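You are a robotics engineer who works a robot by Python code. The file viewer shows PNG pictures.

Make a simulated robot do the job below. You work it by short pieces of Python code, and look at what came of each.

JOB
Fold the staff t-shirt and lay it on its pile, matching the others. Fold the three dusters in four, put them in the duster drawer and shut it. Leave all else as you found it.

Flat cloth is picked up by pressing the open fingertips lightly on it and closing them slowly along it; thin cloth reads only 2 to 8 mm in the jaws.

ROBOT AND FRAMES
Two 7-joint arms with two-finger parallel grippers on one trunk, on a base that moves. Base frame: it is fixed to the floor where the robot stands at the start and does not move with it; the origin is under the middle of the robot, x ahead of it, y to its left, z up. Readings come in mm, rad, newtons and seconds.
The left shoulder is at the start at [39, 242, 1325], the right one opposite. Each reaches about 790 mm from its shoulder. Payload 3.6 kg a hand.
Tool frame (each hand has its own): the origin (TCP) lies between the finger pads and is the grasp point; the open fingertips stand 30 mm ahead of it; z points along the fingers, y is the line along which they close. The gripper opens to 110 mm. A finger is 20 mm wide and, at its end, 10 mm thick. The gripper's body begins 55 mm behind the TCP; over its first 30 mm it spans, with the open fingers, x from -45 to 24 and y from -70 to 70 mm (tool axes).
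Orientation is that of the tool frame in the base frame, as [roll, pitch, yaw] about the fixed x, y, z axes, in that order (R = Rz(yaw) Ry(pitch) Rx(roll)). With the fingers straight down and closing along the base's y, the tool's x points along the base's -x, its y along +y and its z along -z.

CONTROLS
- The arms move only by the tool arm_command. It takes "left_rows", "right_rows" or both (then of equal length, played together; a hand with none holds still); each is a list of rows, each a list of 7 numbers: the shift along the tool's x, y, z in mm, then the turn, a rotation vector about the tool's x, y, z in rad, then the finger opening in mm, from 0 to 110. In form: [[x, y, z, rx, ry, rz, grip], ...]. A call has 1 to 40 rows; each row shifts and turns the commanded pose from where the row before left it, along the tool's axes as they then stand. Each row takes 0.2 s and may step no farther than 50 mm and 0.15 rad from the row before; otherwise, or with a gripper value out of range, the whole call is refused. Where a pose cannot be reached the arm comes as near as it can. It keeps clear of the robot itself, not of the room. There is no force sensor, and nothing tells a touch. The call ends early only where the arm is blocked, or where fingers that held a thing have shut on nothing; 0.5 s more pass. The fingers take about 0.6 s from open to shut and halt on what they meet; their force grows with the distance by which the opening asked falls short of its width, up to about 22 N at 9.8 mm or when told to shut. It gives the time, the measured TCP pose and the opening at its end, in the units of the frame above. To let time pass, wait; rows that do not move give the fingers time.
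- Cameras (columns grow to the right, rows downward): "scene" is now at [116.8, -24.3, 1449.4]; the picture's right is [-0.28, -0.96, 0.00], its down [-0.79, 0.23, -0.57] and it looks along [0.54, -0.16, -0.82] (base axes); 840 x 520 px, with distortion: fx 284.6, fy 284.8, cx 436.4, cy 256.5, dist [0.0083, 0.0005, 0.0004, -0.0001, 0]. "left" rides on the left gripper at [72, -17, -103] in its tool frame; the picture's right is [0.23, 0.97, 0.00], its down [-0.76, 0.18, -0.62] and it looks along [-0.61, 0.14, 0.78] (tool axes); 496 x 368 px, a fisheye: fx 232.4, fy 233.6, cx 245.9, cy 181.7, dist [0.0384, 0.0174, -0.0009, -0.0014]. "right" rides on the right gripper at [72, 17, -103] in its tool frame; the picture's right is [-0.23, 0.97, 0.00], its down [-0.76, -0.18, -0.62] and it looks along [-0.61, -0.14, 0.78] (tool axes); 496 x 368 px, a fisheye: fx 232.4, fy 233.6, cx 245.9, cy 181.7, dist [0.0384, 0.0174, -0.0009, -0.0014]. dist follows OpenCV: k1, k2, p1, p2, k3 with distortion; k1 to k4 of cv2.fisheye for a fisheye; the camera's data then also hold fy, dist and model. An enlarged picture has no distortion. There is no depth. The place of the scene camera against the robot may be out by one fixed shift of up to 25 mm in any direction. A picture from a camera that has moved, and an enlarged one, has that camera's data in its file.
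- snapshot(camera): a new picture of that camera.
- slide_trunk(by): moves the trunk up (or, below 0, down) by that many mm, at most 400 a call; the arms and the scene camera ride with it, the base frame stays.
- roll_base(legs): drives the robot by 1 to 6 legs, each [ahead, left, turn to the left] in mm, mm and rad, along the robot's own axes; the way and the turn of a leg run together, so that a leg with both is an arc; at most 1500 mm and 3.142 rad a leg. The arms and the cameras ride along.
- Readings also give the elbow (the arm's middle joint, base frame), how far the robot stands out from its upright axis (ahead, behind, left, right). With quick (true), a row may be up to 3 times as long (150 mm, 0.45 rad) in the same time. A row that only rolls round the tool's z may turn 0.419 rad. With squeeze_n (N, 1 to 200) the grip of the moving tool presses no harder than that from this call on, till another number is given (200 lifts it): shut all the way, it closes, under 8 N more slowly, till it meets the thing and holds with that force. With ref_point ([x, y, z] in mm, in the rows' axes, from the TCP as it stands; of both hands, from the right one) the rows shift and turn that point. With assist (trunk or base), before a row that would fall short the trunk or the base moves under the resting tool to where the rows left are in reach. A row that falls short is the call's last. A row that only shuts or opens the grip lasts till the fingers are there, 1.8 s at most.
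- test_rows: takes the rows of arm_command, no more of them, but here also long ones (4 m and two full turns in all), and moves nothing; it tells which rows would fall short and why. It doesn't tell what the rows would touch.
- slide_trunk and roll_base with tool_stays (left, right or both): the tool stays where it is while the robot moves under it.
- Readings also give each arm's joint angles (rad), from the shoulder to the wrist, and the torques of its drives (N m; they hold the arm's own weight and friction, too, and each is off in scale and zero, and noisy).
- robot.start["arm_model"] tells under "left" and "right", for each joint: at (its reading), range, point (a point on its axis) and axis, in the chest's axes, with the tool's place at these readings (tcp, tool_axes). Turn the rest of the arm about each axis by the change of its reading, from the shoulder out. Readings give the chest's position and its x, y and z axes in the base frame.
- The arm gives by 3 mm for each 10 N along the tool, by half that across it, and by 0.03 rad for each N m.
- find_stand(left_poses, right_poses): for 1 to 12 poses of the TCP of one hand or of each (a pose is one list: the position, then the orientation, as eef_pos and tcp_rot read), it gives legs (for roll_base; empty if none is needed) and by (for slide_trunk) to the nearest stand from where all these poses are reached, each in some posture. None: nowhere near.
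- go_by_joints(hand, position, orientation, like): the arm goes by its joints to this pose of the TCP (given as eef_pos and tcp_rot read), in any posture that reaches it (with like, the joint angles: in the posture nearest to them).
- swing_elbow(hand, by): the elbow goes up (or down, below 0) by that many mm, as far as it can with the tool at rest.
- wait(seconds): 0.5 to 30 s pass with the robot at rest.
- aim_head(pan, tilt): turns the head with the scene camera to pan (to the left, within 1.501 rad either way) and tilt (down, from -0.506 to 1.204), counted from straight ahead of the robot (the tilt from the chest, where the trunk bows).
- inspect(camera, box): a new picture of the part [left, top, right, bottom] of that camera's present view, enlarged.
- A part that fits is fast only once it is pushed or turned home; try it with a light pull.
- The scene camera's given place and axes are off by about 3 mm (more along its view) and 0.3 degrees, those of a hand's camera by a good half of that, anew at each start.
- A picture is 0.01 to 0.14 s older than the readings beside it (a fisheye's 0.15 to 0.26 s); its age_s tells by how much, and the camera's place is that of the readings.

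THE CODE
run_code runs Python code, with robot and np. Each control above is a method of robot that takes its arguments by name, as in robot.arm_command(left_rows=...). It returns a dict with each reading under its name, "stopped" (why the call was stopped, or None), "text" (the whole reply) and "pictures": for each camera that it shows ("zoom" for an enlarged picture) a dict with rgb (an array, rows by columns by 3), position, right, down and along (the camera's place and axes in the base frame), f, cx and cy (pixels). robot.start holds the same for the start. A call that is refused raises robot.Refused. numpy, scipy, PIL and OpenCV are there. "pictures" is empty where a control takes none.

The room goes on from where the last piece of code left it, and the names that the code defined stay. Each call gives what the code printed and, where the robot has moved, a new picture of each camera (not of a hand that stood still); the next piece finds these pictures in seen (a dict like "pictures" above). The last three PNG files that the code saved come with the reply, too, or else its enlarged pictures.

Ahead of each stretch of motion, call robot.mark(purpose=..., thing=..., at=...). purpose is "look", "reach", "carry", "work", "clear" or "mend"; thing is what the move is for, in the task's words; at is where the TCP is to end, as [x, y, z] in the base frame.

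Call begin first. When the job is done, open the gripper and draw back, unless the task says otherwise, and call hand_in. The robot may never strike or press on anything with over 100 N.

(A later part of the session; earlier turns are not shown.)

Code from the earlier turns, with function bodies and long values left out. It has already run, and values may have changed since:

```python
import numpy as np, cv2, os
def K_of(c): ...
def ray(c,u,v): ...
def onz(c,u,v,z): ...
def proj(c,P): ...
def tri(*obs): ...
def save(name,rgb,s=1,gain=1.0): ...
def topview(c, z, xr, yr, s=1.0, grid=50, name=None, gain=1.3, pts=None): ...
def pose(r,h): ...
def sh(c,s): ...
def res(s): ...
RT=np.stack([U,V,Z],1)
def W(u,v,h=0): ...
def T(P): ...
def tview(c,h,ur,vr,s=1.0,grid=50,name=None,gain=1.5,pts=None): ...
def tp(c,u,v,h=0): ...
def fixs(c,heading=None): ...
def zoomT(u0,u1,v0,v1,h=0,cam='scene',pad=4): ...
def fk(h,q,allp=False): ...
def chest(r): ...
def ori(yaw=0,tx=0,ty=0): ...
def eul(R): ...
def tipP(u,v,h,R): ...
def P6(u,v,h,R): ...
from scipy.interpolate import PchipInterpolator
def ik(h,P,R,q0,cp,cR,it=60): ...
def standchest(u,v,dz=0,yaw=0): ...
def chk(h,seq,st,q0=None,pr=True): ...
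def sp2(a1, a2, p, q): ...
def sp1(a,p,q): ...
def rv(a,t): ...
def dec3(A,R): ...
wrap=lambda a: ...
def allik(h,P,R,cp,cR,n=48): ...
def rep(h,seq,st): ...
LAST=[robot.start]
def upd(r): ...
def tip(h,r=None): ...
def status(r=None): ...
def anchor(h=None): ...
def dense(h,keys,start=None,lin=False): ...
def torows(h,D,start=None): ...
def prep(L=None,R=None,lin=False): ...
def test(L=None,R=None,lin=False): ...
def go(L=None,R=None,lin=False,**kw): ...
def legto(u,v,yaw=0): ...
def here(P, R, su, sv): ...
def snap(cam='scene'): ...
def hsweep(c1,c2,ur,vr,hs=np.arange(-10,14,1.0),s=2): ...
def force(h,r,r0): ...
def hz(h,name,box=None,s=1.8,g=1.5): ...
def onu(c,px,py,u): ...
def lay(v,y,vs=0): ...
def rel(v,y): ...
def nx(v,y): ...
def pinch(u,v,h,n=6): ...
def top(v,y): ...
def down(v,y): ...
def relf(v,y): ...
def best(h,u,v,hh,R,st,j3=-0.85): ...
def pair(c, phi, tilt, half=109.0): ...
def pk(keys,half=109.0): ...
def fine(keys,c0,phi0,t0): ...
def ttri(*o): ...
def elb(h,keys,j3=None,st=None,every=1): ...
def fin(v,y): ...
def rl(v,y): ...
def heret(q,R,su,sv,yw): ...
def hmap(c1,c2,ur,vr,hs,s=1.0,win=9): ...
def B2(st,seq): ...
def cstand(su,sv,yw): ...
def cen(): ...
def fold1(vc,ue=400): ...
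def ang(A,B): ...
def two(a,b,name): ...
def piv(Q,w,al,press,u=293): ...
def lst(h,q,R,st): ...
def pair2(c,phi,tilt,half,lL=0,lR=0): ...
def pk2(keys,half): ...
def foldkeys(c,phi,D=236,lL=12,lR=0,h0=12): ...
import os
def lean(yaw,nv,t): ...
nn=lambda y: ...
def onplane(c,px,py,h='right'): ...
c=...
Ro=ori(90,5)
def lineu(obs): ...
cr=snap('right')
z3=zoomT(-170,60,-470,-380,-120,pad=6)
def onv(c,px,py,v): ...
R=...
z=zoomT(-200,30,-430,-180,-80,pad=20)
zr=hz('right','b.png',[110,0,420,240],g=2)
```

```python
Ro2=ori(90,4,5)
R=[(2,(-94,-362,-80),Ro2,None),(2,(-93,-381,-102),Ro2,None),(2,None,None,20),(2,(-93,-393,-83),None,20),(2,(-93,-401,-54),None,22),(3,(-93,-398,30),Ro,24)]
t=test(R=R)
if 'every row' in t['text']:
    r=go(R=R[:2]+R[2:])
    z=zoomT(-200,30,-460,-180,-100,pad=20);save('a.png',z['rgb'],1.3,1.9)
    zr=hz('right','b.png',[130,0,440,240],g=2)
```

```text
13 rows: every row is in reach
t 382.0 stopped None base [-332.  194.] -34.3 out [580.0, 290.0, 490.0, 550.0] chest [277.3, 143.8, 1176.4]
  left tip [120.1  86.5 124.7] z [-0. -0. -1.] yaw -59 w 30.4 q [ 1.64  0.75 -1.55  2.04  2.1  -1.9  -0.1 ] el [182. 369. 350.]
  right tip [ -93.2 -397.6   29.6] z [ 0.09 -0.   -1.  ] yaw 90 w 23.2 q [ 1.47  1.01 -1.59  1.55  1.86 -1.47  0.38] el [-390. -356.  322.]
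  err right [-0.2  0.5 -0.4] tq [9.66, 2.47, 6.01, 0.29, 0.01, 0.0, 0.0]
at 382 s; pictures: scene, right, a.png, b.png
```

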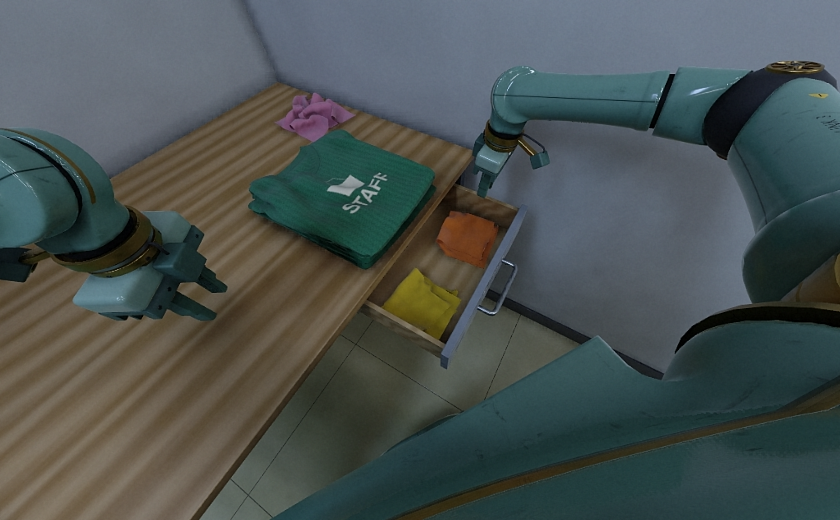

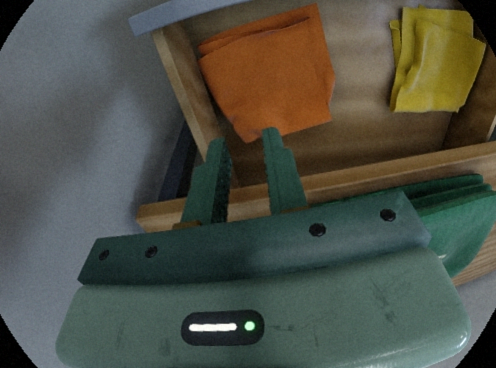

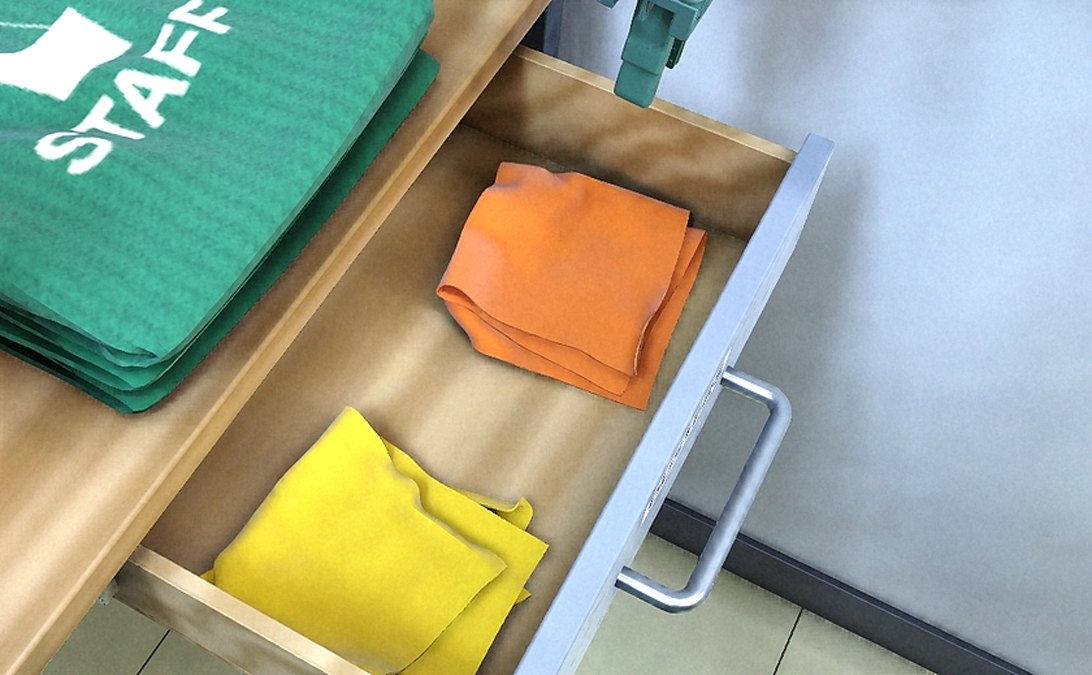

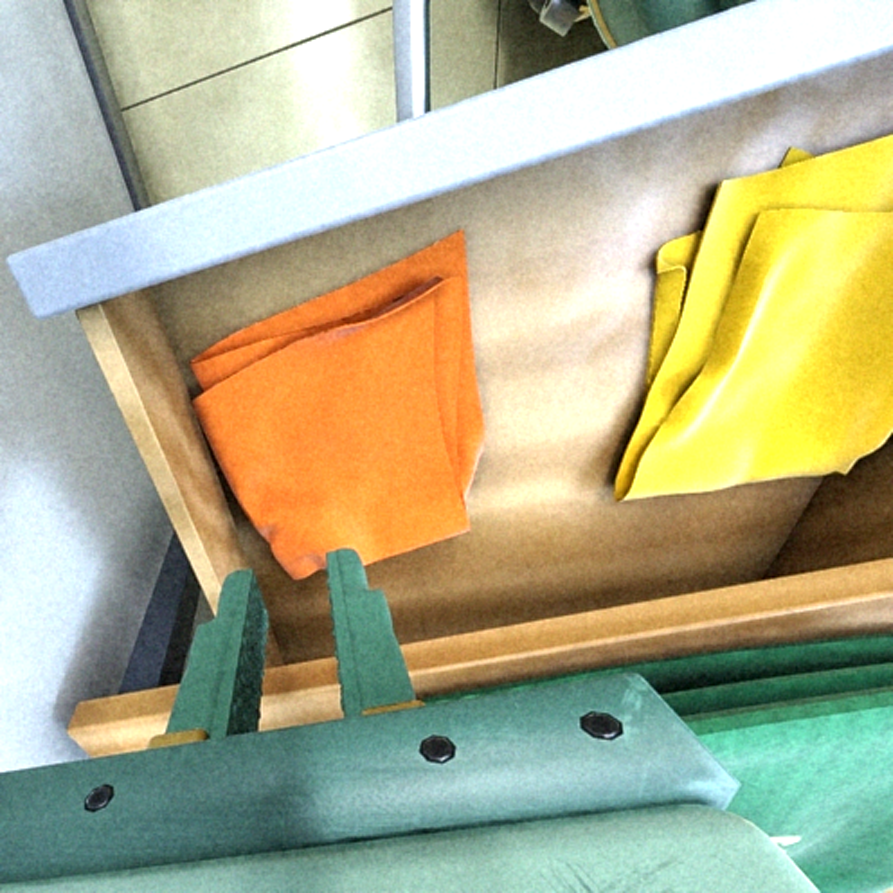

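```python
tview(z,-122,(-200,60),(-470,-170),2.2,50,'a.png',1.9)
zp=zoomT(370,640,-560,-300,20,pad=8);save('b.png',zp['rgb'],1.4,1.6)
tview(zp,2,(340,700),(-600,-270),2.4,50,'c.png',1.6)
```

```text
at 382 s; pictures: a.png, b.png, c.png
```

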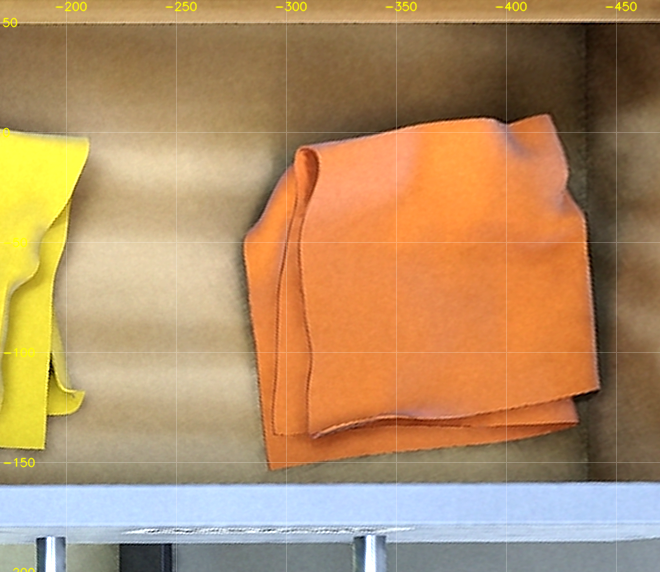

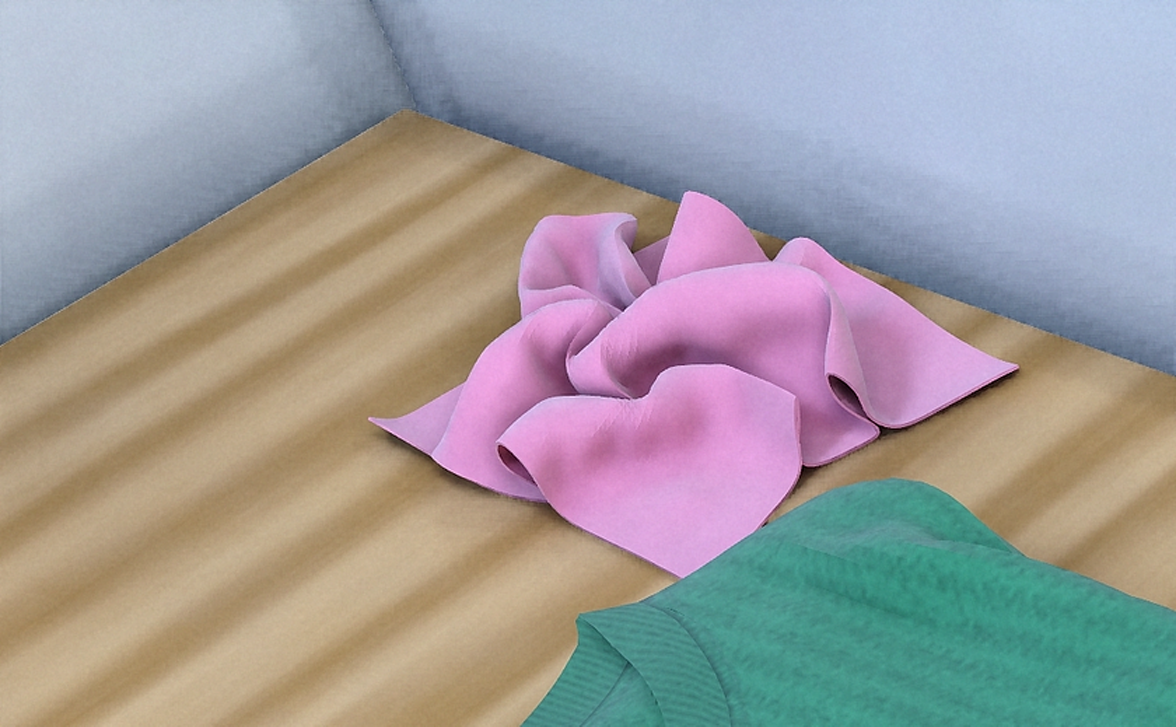

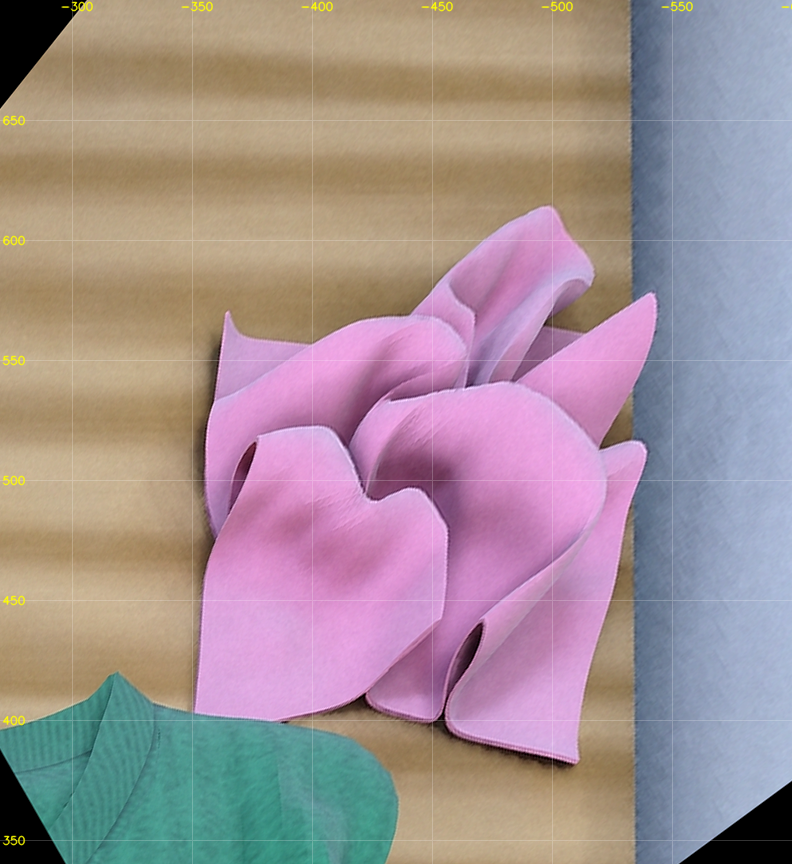

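```python
def simdrag(keys,th0=137,side=272,n=400):
    K=np.array(keys,float);s=np.r_[0,np.cumsum(np.linalg.norm(np.diff(K,axis=0),axis=1))];P=PchipInterpolator(s,K)(np.linspace(0,s[-1],n))
    th=np.radians(th0);out=[];d=0
    for i in range(1,n):
        dp=P[i]-P[i-1];d+=np.linalg.norm(dp);a=min(side,165+d*0.7);r=a*0.66;c=0.38*a;Le=r+c*c/r
        th+=(-np.sin(th)*dp[0]+np.cos(th)*dp[1])/Le
        f=lambda q:np.array([np.cos(q),np.sin(q)])
        C=P[i]+20*f(th+np.pi/4);NR=C+a*f(th+np.pi-np.pi/4);FL=C+a*f(th+np.pi+np.pi/4);FR=NR+FL-C
        pts=np.r_[np.linspace(C,NR,12),np.linspace(NR,FR,12)]
        pen=np.minimum(np.minimum(378-pts[:,0],-85-pts[:,1]),pts[:,1]+372).max()
        out.append((*P[i],np.degrees(th),*NR,*FL,*FR,pen))
    return np.array(out)
np.set_printoptions(suppress=True,linewidth=160)
for keys in([(429,-374),(490,-310),(535,-200),(545,-50),(530,110),(400,235),(150,300)],[(429,-374),(470,-300),(520,-170),(555,-20),(545,140),(400,250),(150,300)],[(429,-374),(460,-280),(490,-170),(510,-20),(500,140),(380,240),(150,300)]):
    o=simdrag(keys);print(o[::33].round());print(o[-1].round(),o[:,-1].max())
```

```text
[[ 431. -372.  136.  414. -540.  578. -370.  581. -537.  -33.]
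 [ 486. -316.  110.  376. -510.  671. -400.  578. -602.  -46.]
 [ 523. -245.   97.  340. -447.  722. -400.  554. -615.  -16.]
 [ 539. -168.   92.  338. -354.  723. -340.  537. -539.   23.]
 [ 544.  -89.   90.  339. -268.  723. -266.  532. -459.   39.]
 [ 544.   -8.   90.  338. -188.  723. -185.  532. -379.   40.]
 [ 536.   73.   92.  336. -112.  720.  -99.  534. -298.   27.]
 [ 516.  141.   96.  329.  -56.  711.  -18.  539. -229.    3.]
 [ 456.  201.  107.  311.  -30.  679.   84.  552. -157.  -21.]
 [ 387.  241.  119.  292.  -15.  629.  171.  553.  -90.  -36.]
 [ 317.  269.  129.  268.    1.  567.  243.  539.  -27.  -68.]
 [ 240.  291.  139.  238.   18.  491.  308.  509.   36. -103.]
 [ 155.  300.  149.  202.   31.  400.  361.  466.   97. -116.]]
[ 150.  300.  150.  199.   32.  394.  364.  463.  101. -117.] 41.636934882835305
[[ 430. -372.  136.  413. -539.  577. -369.  580. -536.  -32.]
 [ 469. -301.  112.  364. -499.  657. -380.  570. -586.  -34.]
 [ 501. -227.   99.  325. -436.  705. -374.  546. -595.   -4.]
 [ 526. -150.   92.  324. -334.  709. -324.  522. -521.   38.]
 [ 549.  -72.   86.  332. -237.  716. -261.  512. -441.   46.]
 [ 555.    8.   86.  337. -156.  721. -181.  517. -360.   41.]
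 [ 550.   94.   88.  339.  -79.  723.  -89.  526. -276.   12.]
 [ 536.  162.   92.  336.  -23.  720.  -11.  534. -209.  -12.]
 [ 472.  217.  105.  320.  -10.  691.   92.  557. -144.  -28.]
 [ 393.  252.  120.  302.   -5.  636.  186.  564.  -77.  -48.]
 [ 319.  275.  131.  280.    6.  570.  257.  551.  -14.  -78.]
 [ 240.  293.  141.  249.   20.  491.  320.  520.   49. -105.]
 [ 155.  300.  151.  211.   33.  397.  370.  473.  108. -118.]]
[ 150.  300.  152.  209.   34.  391.  372.  469.  112. -119.] 52.89893317141758
[[ 430. -372.  136.  413. -539.  576. -369.  580. -535.  -32.]
 [ 454. -300.  115.  362. -500.  642. -367.  569. -574.  -24.]
 [ 476. -227.  104.  317. -449.  691. -358.  549. -590.    8.]
 [ 493. -153.   97.  308. -354.  690. -310.  521. -523.   39.]
 [ 506.  -78.   92.  306. -264.  691. -249.  506. -449.   72.]
 [ 510.   -2.   91.  306. -183.  691. -178.  501. -373.   72.]
 [ 506.   79.   91.  304. -104.  689.  -96.  501. -292.   38.]
 [ 498.  147.   93.  300.  -40.  685.  -22.  502. -223.    5.]
 [ 448.  203.  103.  287.  -18.  662.   70.  518. -161.  -14.]
 [ 376.  242.  116.  269.   -9.  614.  161.  527.  -96.  -32.]
 [ 308.  269.  127.  249.    3.  557.  233.  518.  -36.  -63.]
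 [ 234.  290.  137.  222.   18.  486.  297.  494.   25. -103.]
 [ 155.  300.  147.  190.   29.  402.  351.  457.   84. -114.]]
[ 150.  300.  147.  188.   30.  396.  353.  454.   88. -115.] 72.47485447282736
at 382 s; pictures: none, as the robot has not moved
```

```python
st=cstand(-158,140,4)
B2(st,[('right',(429,-374,0),ori(90)),('right',(429,-374,0),ori(90,6)),('right',(490,-310,20),ori(75,8)),('right',(535,-200,22),ori(60,13)),('right',(545,-50,22),ori(55,16)),('right',(530,110,22),ori(60,20,5)),('right',(400,235,18),ori(80,10,4)),('right',(150,300,12),ori(105))])
print(legto(-158,140,4))
```

```text
(429, -374, 0) r D=587 m=1.10 q[ 1.2  0.8 -0.8  0.6  1.6 -1.8  0.3] el[ 156. -289.  265.] v-range [-299. -180.]
   (429, -374, 0) r D=569 m=1.20 q[ 1.1  0.9 -0.8  0.9  1.7 -1.6  0.4] el[ 126. -317.  261.] v-range [-327. -153.]
   (490, -310, 20) r D=582 m=1.13 q[ 1.2  0.7 -0.9  0.7  1.6 -1.6  0.7] el[ 175. -268.  269.] v-range [-279. -134.]
   (535, -200, 22) r D=576 m=0.97 q[ 1.2  0.6 -0.9  0.8  1.4 -1.6  1.2] el[ 198. -223.  259.] v-range [-236.  -62.]
   (545, -50, 22) r D=567 m=0.73 q[ 1.2  0.3 -0.9  0.9  1.3 -1.6  1.6] el[ 215. -154.  241.] v-range [-172.  -36.]
   (530, 110, 22) r D=569 m=0.43 q[ 1.2  0.  -0.8  0.9  1.  -1.6  1.6] el[210. -64. 223.] v-range [-91.  -9.]
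   (400, 235, 18) r D=546 m=0.28 q[ 1.1 -0.1 -1.   1.1  1.2 -1.9  1.8] el[191. -12. 208.] v-range [-34.  -3.]
   (150, 300, 12) r D=469 m=0.15 q[ 0.8 -0.2 -1.3  1.6  1.6 -2.5  2.3] el[123.  24. 149.] v-range [13. 15.]
[185.71125063709522, -7.023525017723054, 0.667881010907552]
at 382 s; pictures: none, as the robot has not moved
```

```python
robot.mark(purpose='reach',thing='pink duster',at=[float(x) for x in W(429,-374,30)])
r=go(R=[(4,(-112,-405,135),ori(62,4),30)])
r=upd(robot.roll_base(legs=[legto(-158,140,4)]));anchor();print(r['stopped'])
r=upd(robot.aim_head(pan=-0.25,tilt=0.92));anchor();status()
zp=zoomT(340,620,-560,-300,20,pad=8);save('a.png',zp['rgb'],1.3,1.6)
tview(zp,2,(320,660),(-600,-270),2.4,50,'b.png',1.6)
```

```text
t 383.2 stopped None base [-332.  194.] -34.3 out [560.0, 290.0, 490.0, 570.0] chest [277.4, 143.7, 1176.4]
  left tip [120.1  86.5 124.8] z [-0. -0. -1.] yaw -59 w 30.4 q [ 1.64  0.75 -1.55  2.04  2.1  -1.9  -0.1 ] el [182. 369. 350.]
  right tip [-111.5 -404.5  135.1] z [ 0.07 -0.   -1.  ] yaw 62 w 30.0 q [ 1.71  1.09 -1.6   1.64  2.1  -1.76  0.98] el [-413. -360.  367.]
  err right [0.5 0.6 0.1] tq [8.8, -0.52, 6.09, -0.63, 0.01, 0.04, -0.01]
None
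t 387.4 stopped None base [-156.  144.] 4.6 out [560.0, 320.0, 490.0, 570.0] chest [458.9, 140.2, 1176.0]
  left tip [260.6 340.2 124.8] z [ 0. -0. -1.] yaw -20 w 30.4 q [ 1.64  0.75 -1.55  2.04  2.1  -1.9  -0.1 ] el [130. 600. 350.]
  right tip [ 388.6 -187.3  134.9] z [ 0.05  0.04 -1.  ] yaw 101 w 30.0 q [ 1.71  1.09 -1.6   1.64  2.1  -1.76  0.98] el [ 126. -341.  367.]
at 387 s; pictures: scene, right, left, a.png, b.png
```

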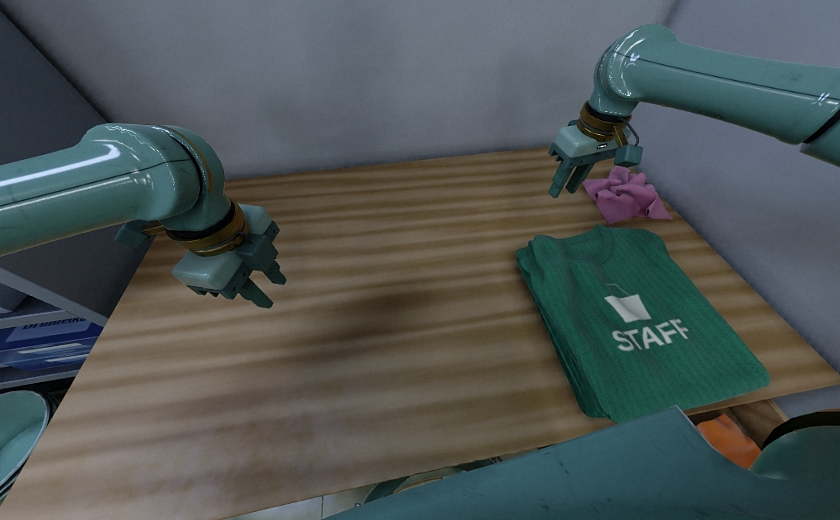

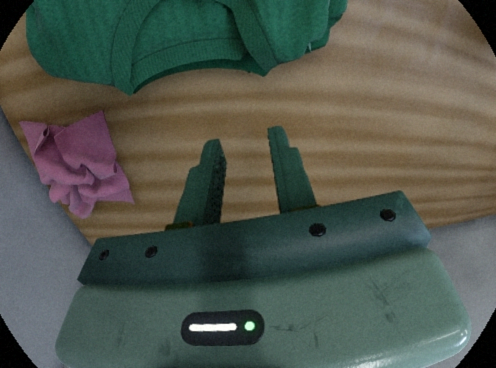

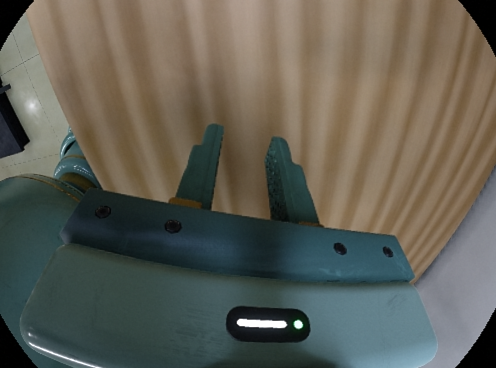

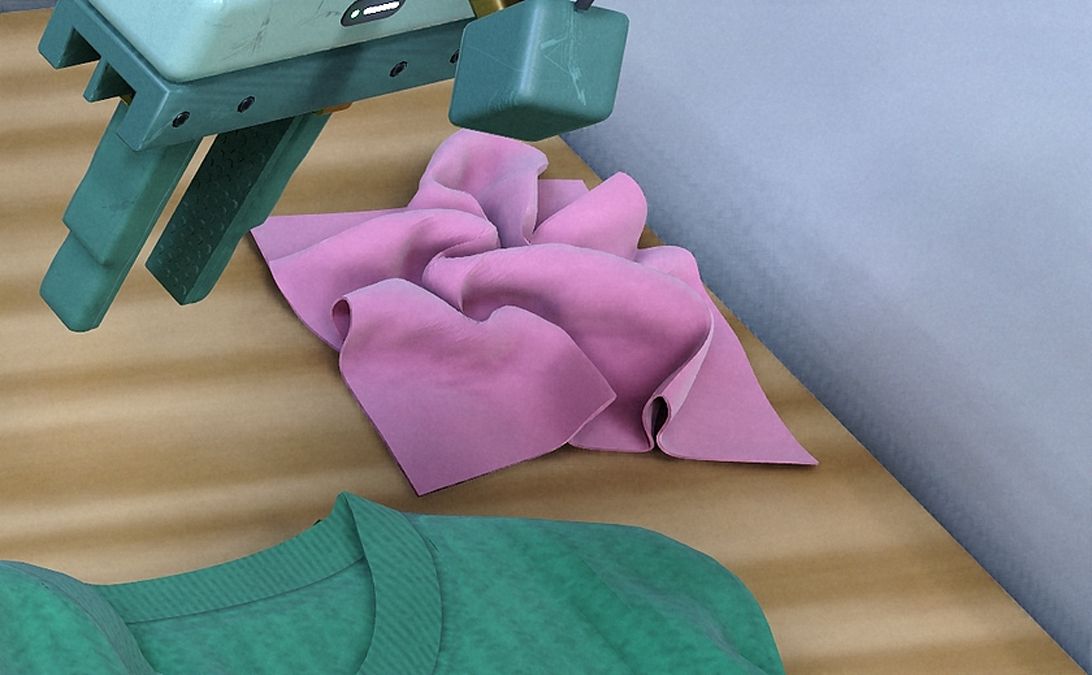

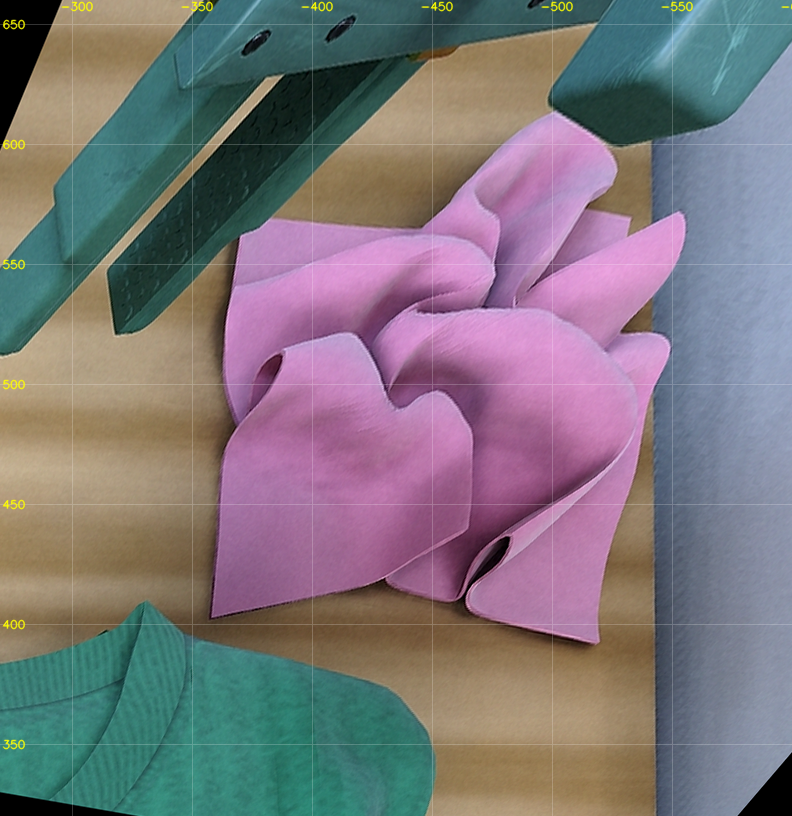

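```python
cr=snap('right');zr=hz('right','a.png',[0,30,200,230])
tview(cr,1,(280,620),(-560,-60),1.8,50,'b.png',1.8)
print('collar',ttri((zp,343/1.3,492/1.3),(cr,131,93)),'NL',ttri((zp,418/1.3,495/1.3),(cr,102,111)),tp(cr,102,111,1),tp(zp,418/1.3,495/1.3,1))
```

```text
collar (array([ 378., -300.,   38.]), [3.5, 3.5]) NL (array([ 409., -372.,   -8.]), [4.4, 4.4]) [ 404.4 -370.7    1. ] [ 403.7 -358.7    1. ]
at 387 s; pictures: a.png, b.png
```

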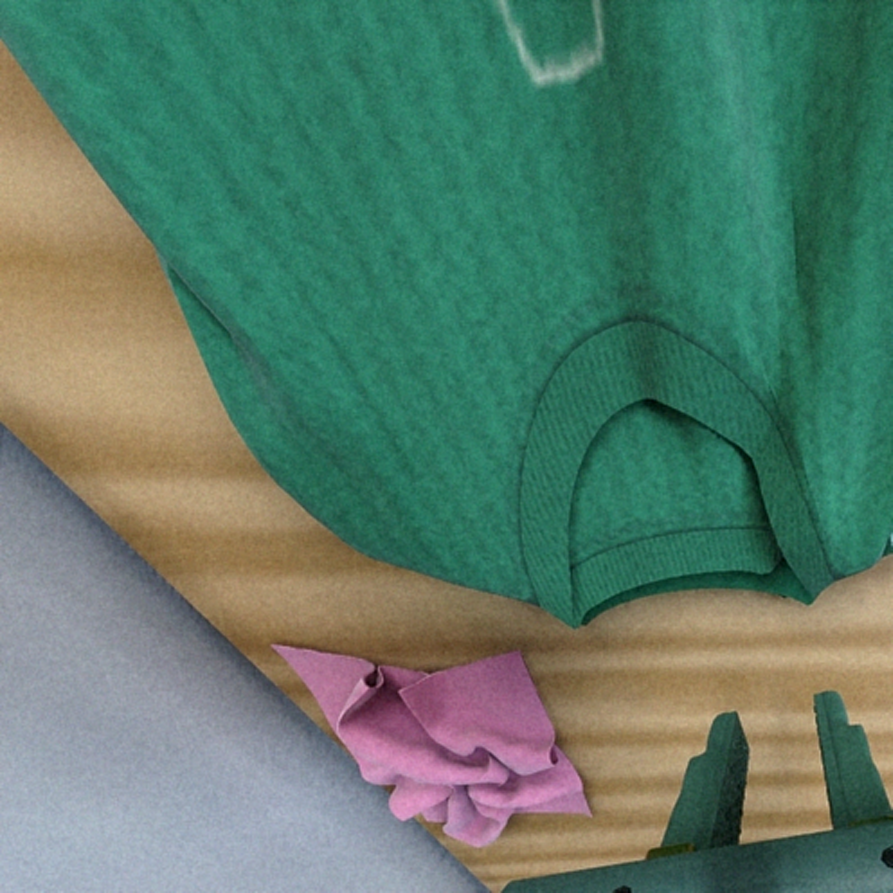

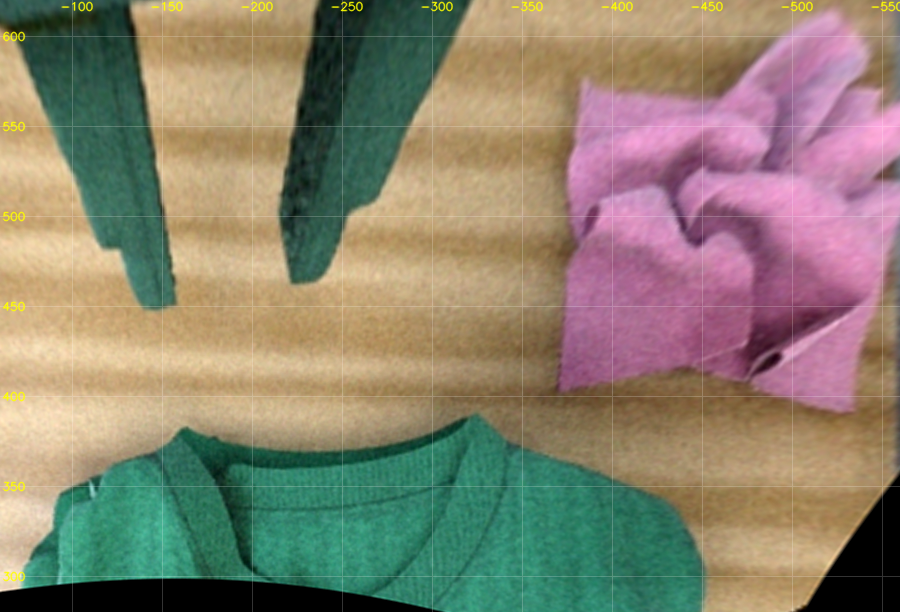

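```python
Rp=ori(88,2)
R=[(3,(415,-300,105),ori(94,3),30),(2,(427,-364,62),Rp,30),(2,(428,-376,24),Rp,30)]
t=test(R=R)
if 'every row' in t['text']:
    r=go(R=R)
    cr=snap('right');zr=hz('right','a.png',[130,40,370,230])
    tview(cr,1,(360,500),(-450,-310),5,10,'b.png',1.8)
```

```text
7 rows: every row is in reach
t 389.2 stopped None base [-156.  144.] 4.6 out [590.0, 320.0, 490.0, 620.0] chest [458.7, 140.0, 1176.0]
  left tip [260.5 340.1 125. ] z [ 0. -0. -1.] yaw -20 w 30.4 q [ 1.64  0.75 -1.55  2.04  2.1  -1.9  -0.1 ] el [130. 600. 350.]
  right tip [ 427.9 -376.4   24.1] z [ 0.04  0.   -1.  ] yaw 88 w 30.0 q [ 1.43  0.98 -1.5   0.81  2.03 -1.53  0.38] el [ 145. -320.  315.]
  err right [-0.2 -0.5  0.1] tq [9.73, 4.88, 4.24, -0.79, -0.17, 0.13, 0.03]
at 389 s; pictures: scene, right, a.png, b.png
```

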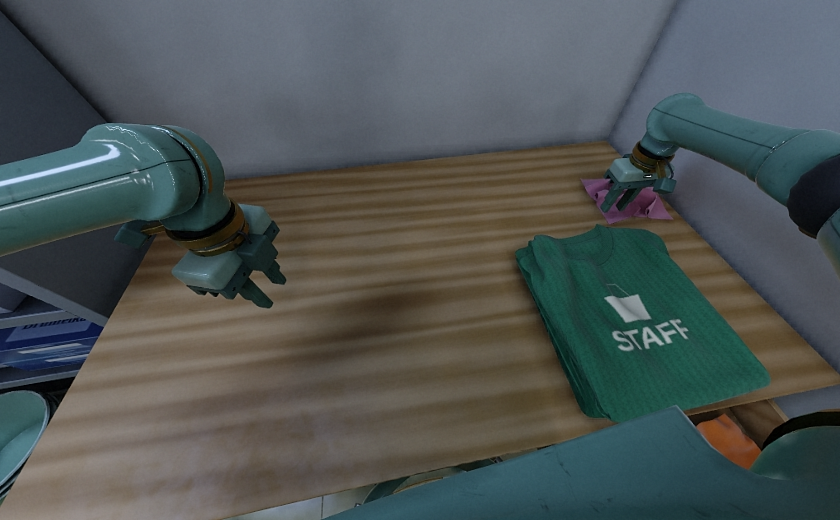

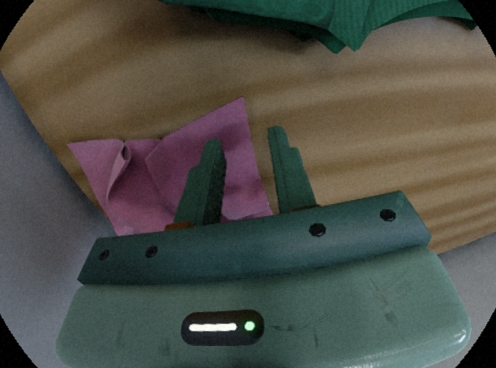

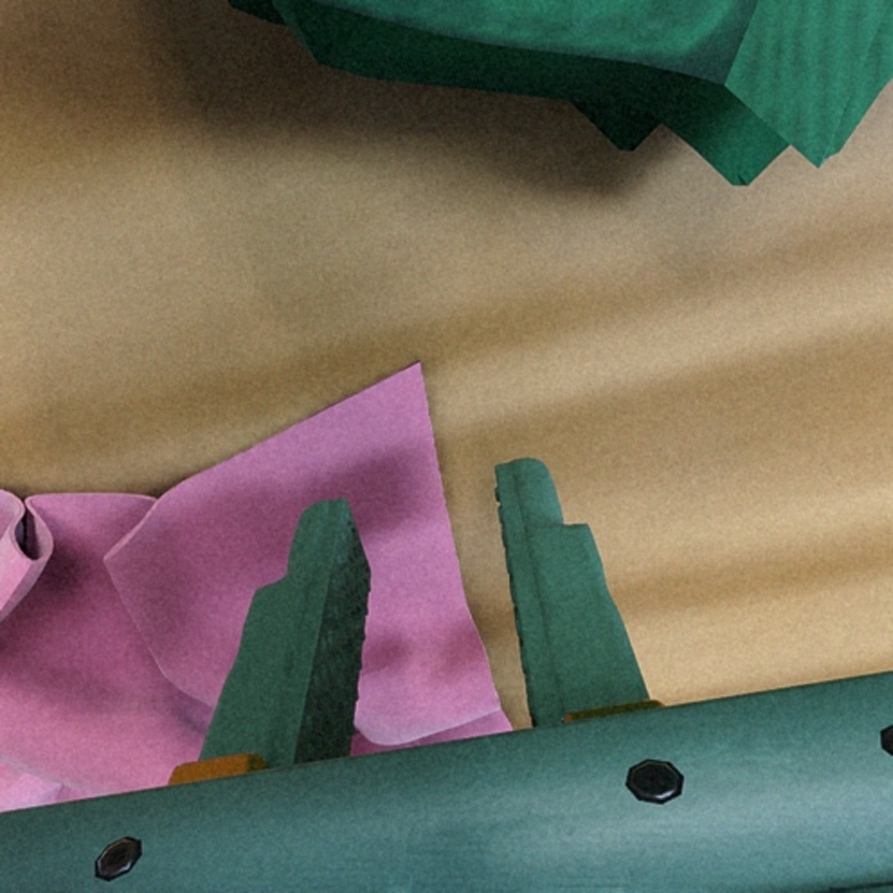

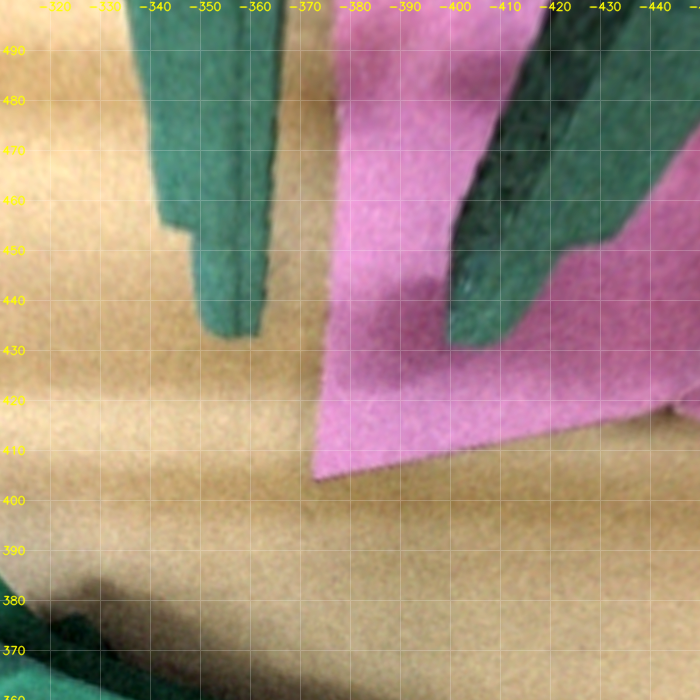

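```python
Rp=ori(86,1);r0=LAST[0]
robot.mark(purpose='reach',thing='pink duster',at=[float(x) for x in tipP(429,-383.5,-4,Rp)])
r=go(R=[(2,(429,-383.5,5),Rp,30),(2,(429,-383.5,-5.5),Rp,30),(2,None,None,12),(1,None,None,0)])
print(force('right',r,r0))
zr=hz('right','a.png',[150,60,350,230])
```

```text
t 396.2 stopped None base [-156.  144.] 4.6 out [590.0, 320.0, 490.0, 630.0] chest [458.6, 140.6, 1176.1]
  left tip [260.2 340.5 124.9] z [ 0. -0. -1.] yaw -20 w 30.4 q [ 1.64  0.75 -1.55  2.04  2.1  -1.9  -0.1 ] el [130. 600. 350.]
  right tip [ 428.9 -383.8   -2.5] z [ 0.02  0.   -1.  ] yaw 86 w 2.8 q [ 1.38  0.9  -1.48  0.64  2.04 -1.5   0.3 ] el [ 159. -301.  299.]
  err right [-0.3 -0.3  3. ] tq [7.91, 4.68, 2.5, -0.47, 0.05, -0.02, 0.04]
[ 1.5 -0.9  3.4]
at 396 s; pictures: scene, right, a.png
```

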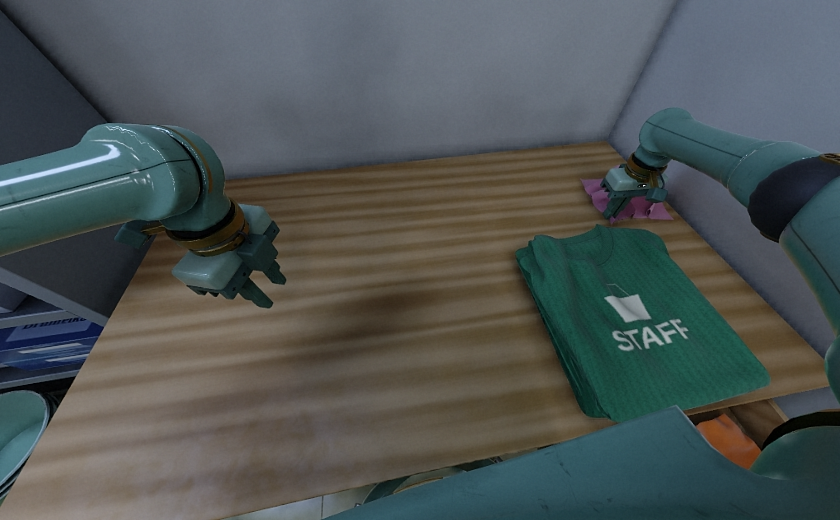

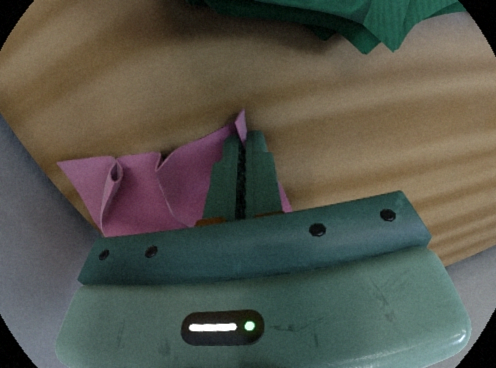

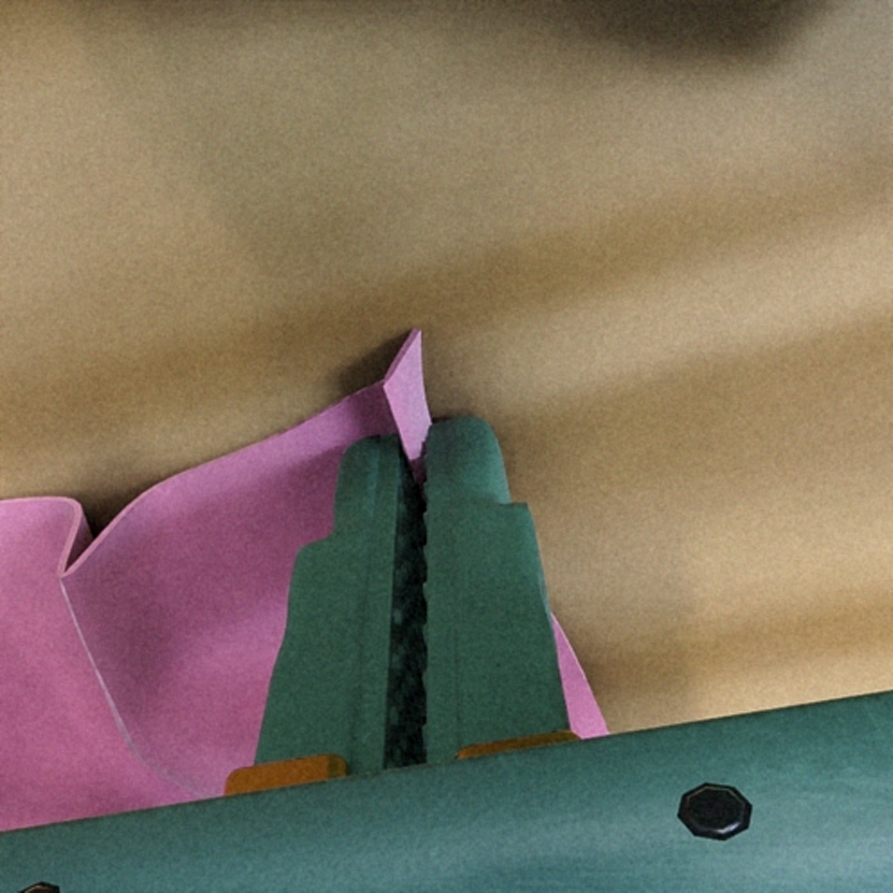

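```python
R=[(1,(431,-378,10),None,None),(2,(448,-338,20),ori(80,5),None),(3,(500,-262,22),ori(68,10),None),(3,(540,-165,22),ori(58,14),None),(3,(550,-55,22),ori(54,17),None)]
t=test(R=R)
if 'every row' in t['text']:
    robot.mark(purpose='carry',thing='pink duster',at=[float(x) for x in W(150,300,42)])
    r=go(R=R)
    zp=zoomT(330,740,-480,0,10,pad=8);save('a.png',zp['rgb'],1.3,1.6)
    cr=snap('right');tview(cr,1,(280,760),(-520,20),1.6,50,'b.png',1.8)
```

```text
12 rows: every row is in reach
t 399.5 stopped None base [-156.  144.] 4.6 out [720.0, 320.0, 490.0, 410.0] chest [459.0, 140.2, 1176.5]
  left tip [260.6 340.3 124.8] z [ 0. -0. -1.] yaw -20 w 30.4 q [ 1.64  0.75 -1.55  2.04  2.1  -1.9  -0.1 ] el [130. 600. 350.]
  right tip [549.7 -54.7  22. ] z [ 0.29 -0.   -0.96] yaw 55 w 2.8 q [ 1.52  0.44 -1.68  0.89  1.72 -1.24  1.59] el [ 233. -174.  309.]
  err right [-0.3  0.4  0. ] tq [12.86, 1.21, 4.53, -0.37, -0.17, 0.2, 0.0]
at 400 s; pictures: scene, right, a.png, b.png
```

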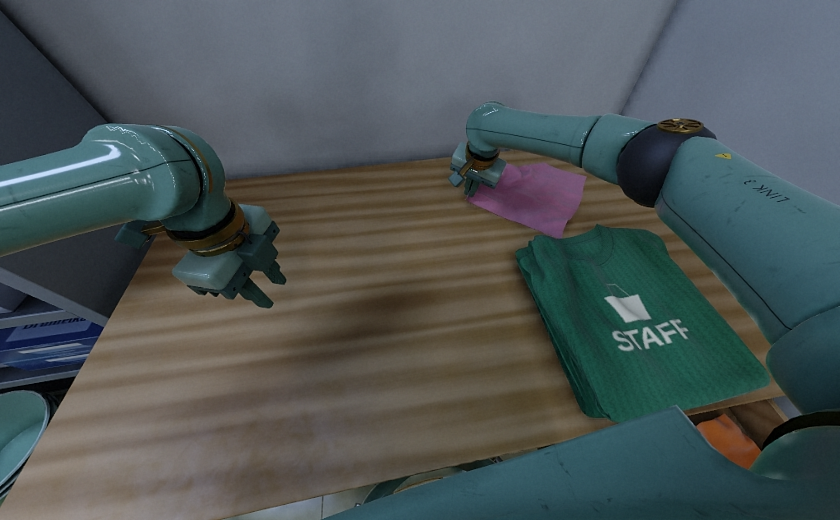

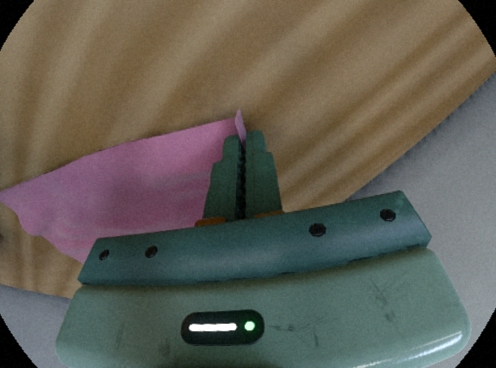

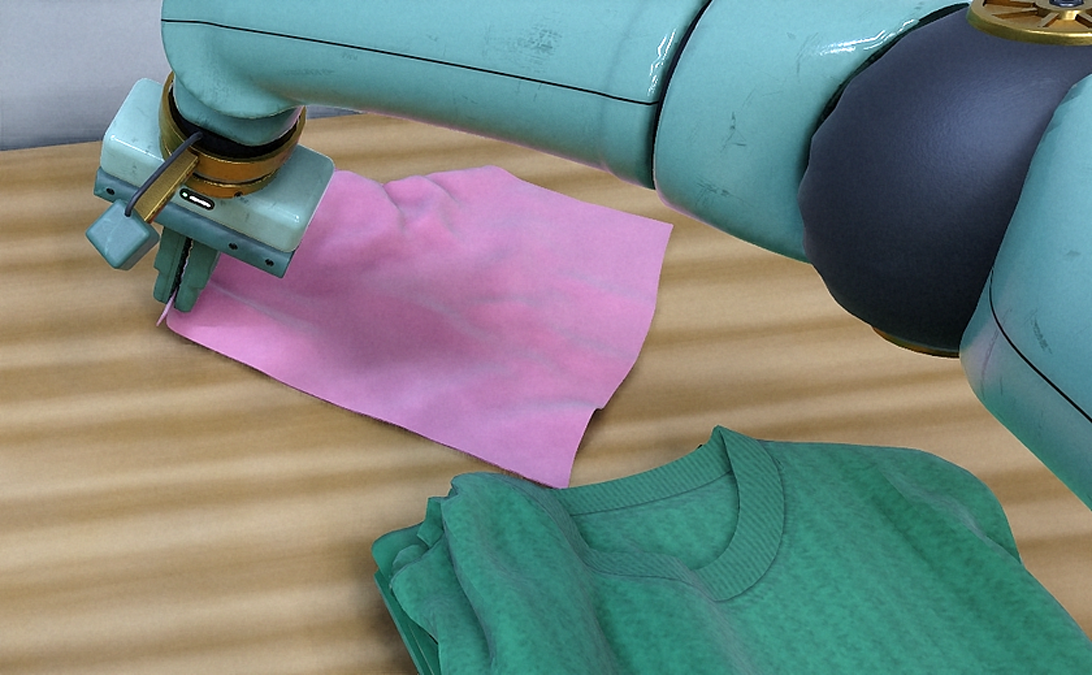

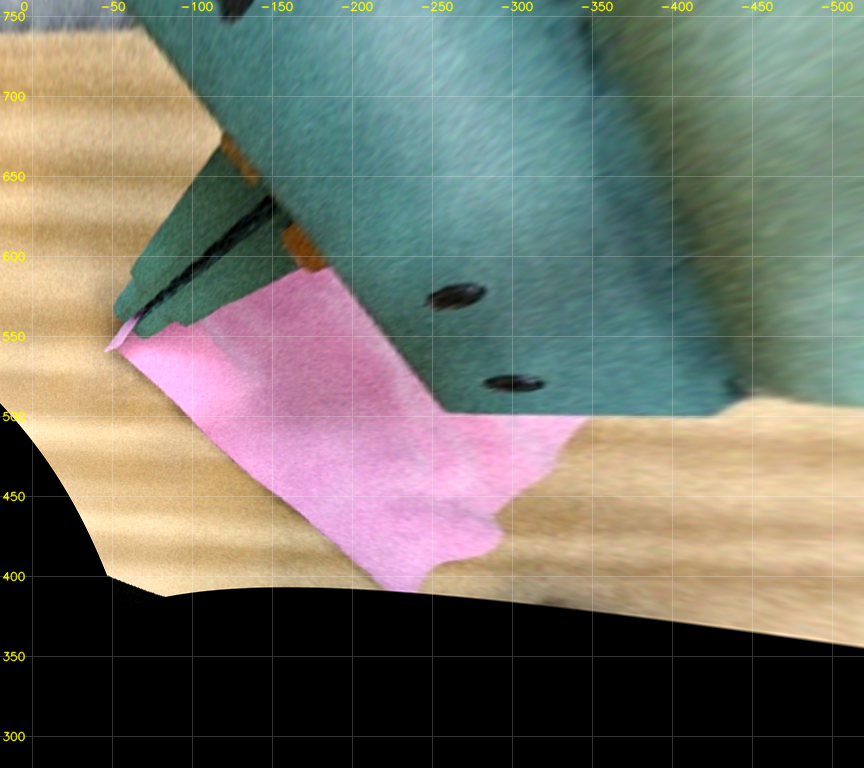

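```python
R=[(3,(550,55,22),ori(54,20,3),None),(2,(528,132,22),ori(60,20,6),None),(3,(445,215,20),ori(74,13,5),None),(4,(300,272,16),ori(92,4,2),None),(4,(146,298,12),ori(104),None)]
L=[(9,(345,470,105),ori(-68),30),(7,(368,400,60),ori(-75),30)]
t=test(R=R,L=L)
if 'every row' in t['text']:
    r=go(R=R,L=L)
    cl=snap('left');cr=snap('right')
    tview(cl,0,(230,520),(50,440),2,50,'a.png');tview(cr,0,(80,370),(0,390),2,50,'b.png');two('a.png','b.png','c.png');os.remove('a.png');os.remove('b.png')
```

```text
16 rows: every row is in reach
t 403.6 stopped None base [-156.  144.] 4.6 out [640.0, 320.0, 480.0, 310.0] chest [459.1, 140.5, 1175.8]
  left tip [367.9 399.7  60.2] z [-0.  0. -1.] yaw -75 w 30.4 q [ 1.38  0.65 -1.33  1.51  1.92 -1.92 -1.5 ] el [138. 575. 287.]
  right tip [145.5 298.1  11.1] z [ 0.01 -0.   -1.  ] yaw 104 w 2.8 q [ 1.57 -0.24 -1.89  1.58  1.86 -1.54  2.16] el [220.  32. 316.]
  err left [-0.1 -0.3  0.2] tq [16.8, 1.84, 4.86, 1.73, -0.09, 0.14, 0.01]
  err right [-0.7  0.1 -0.9] tq [8.16, -1.67, 5.87, 0.5, -0.04, 0.06, 0.01]
at 404 s; pictures: scene, right, left, c.png
```

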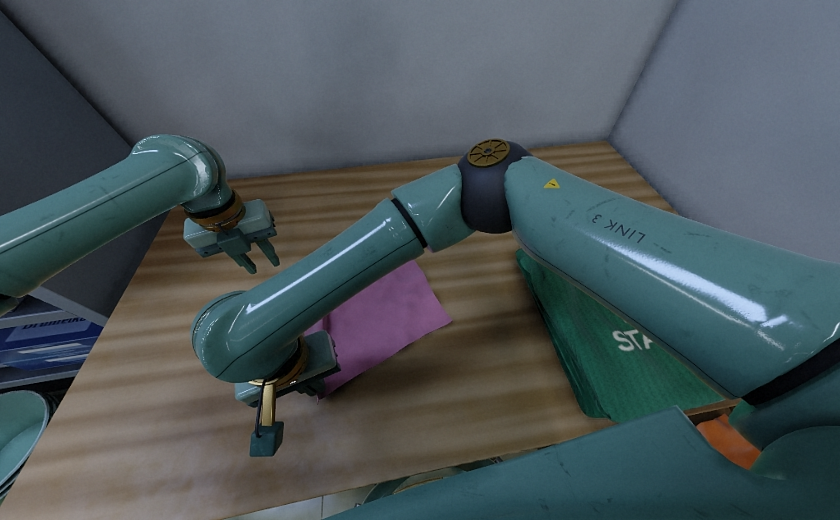

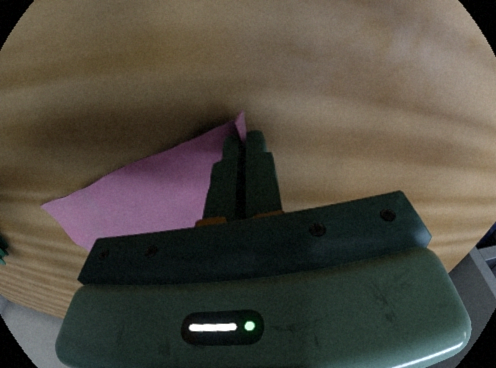

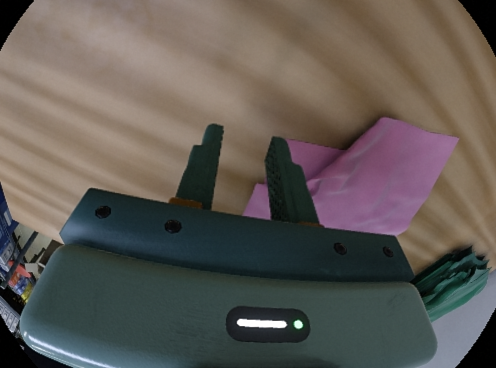

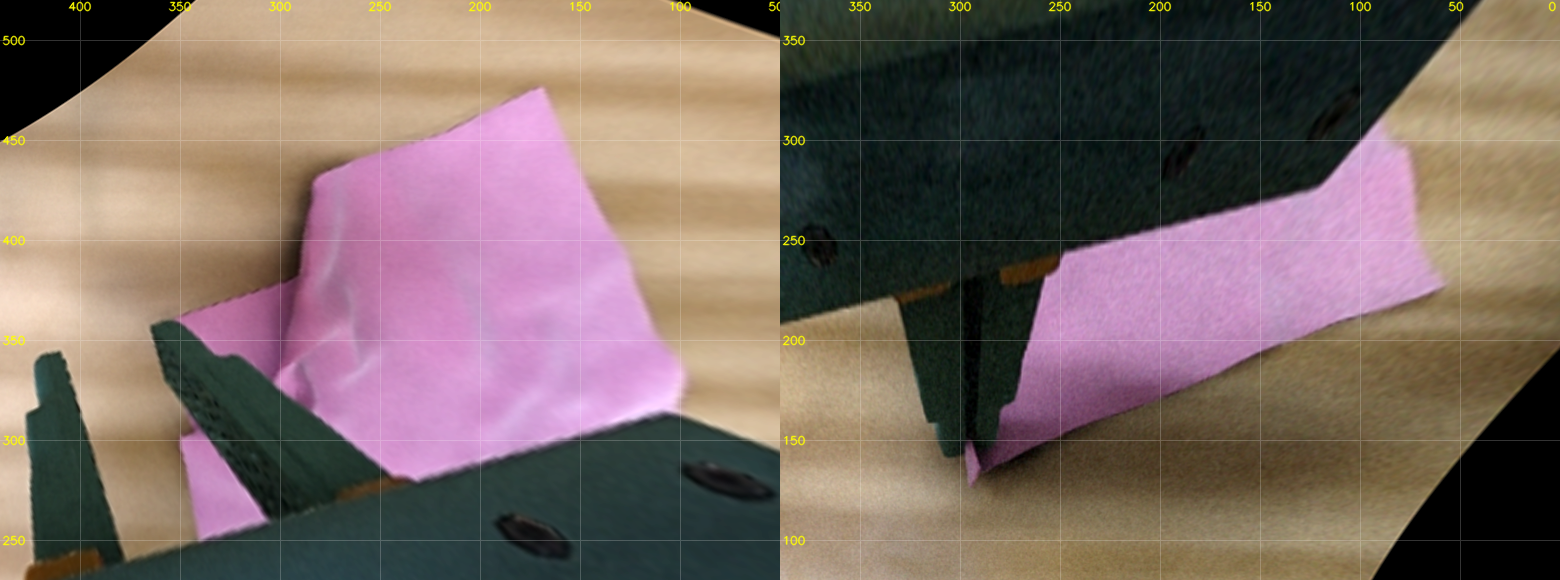

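```python
zl=hz('left','a.png',[220,90,420,250],s=2,g=1.3)
z=zoomT(130,480,30,380,5);tview(z,1,(100,500),(20,420),2,50,'b.png')
```

```text
at 404 s; pictures: a.png, b.png
```

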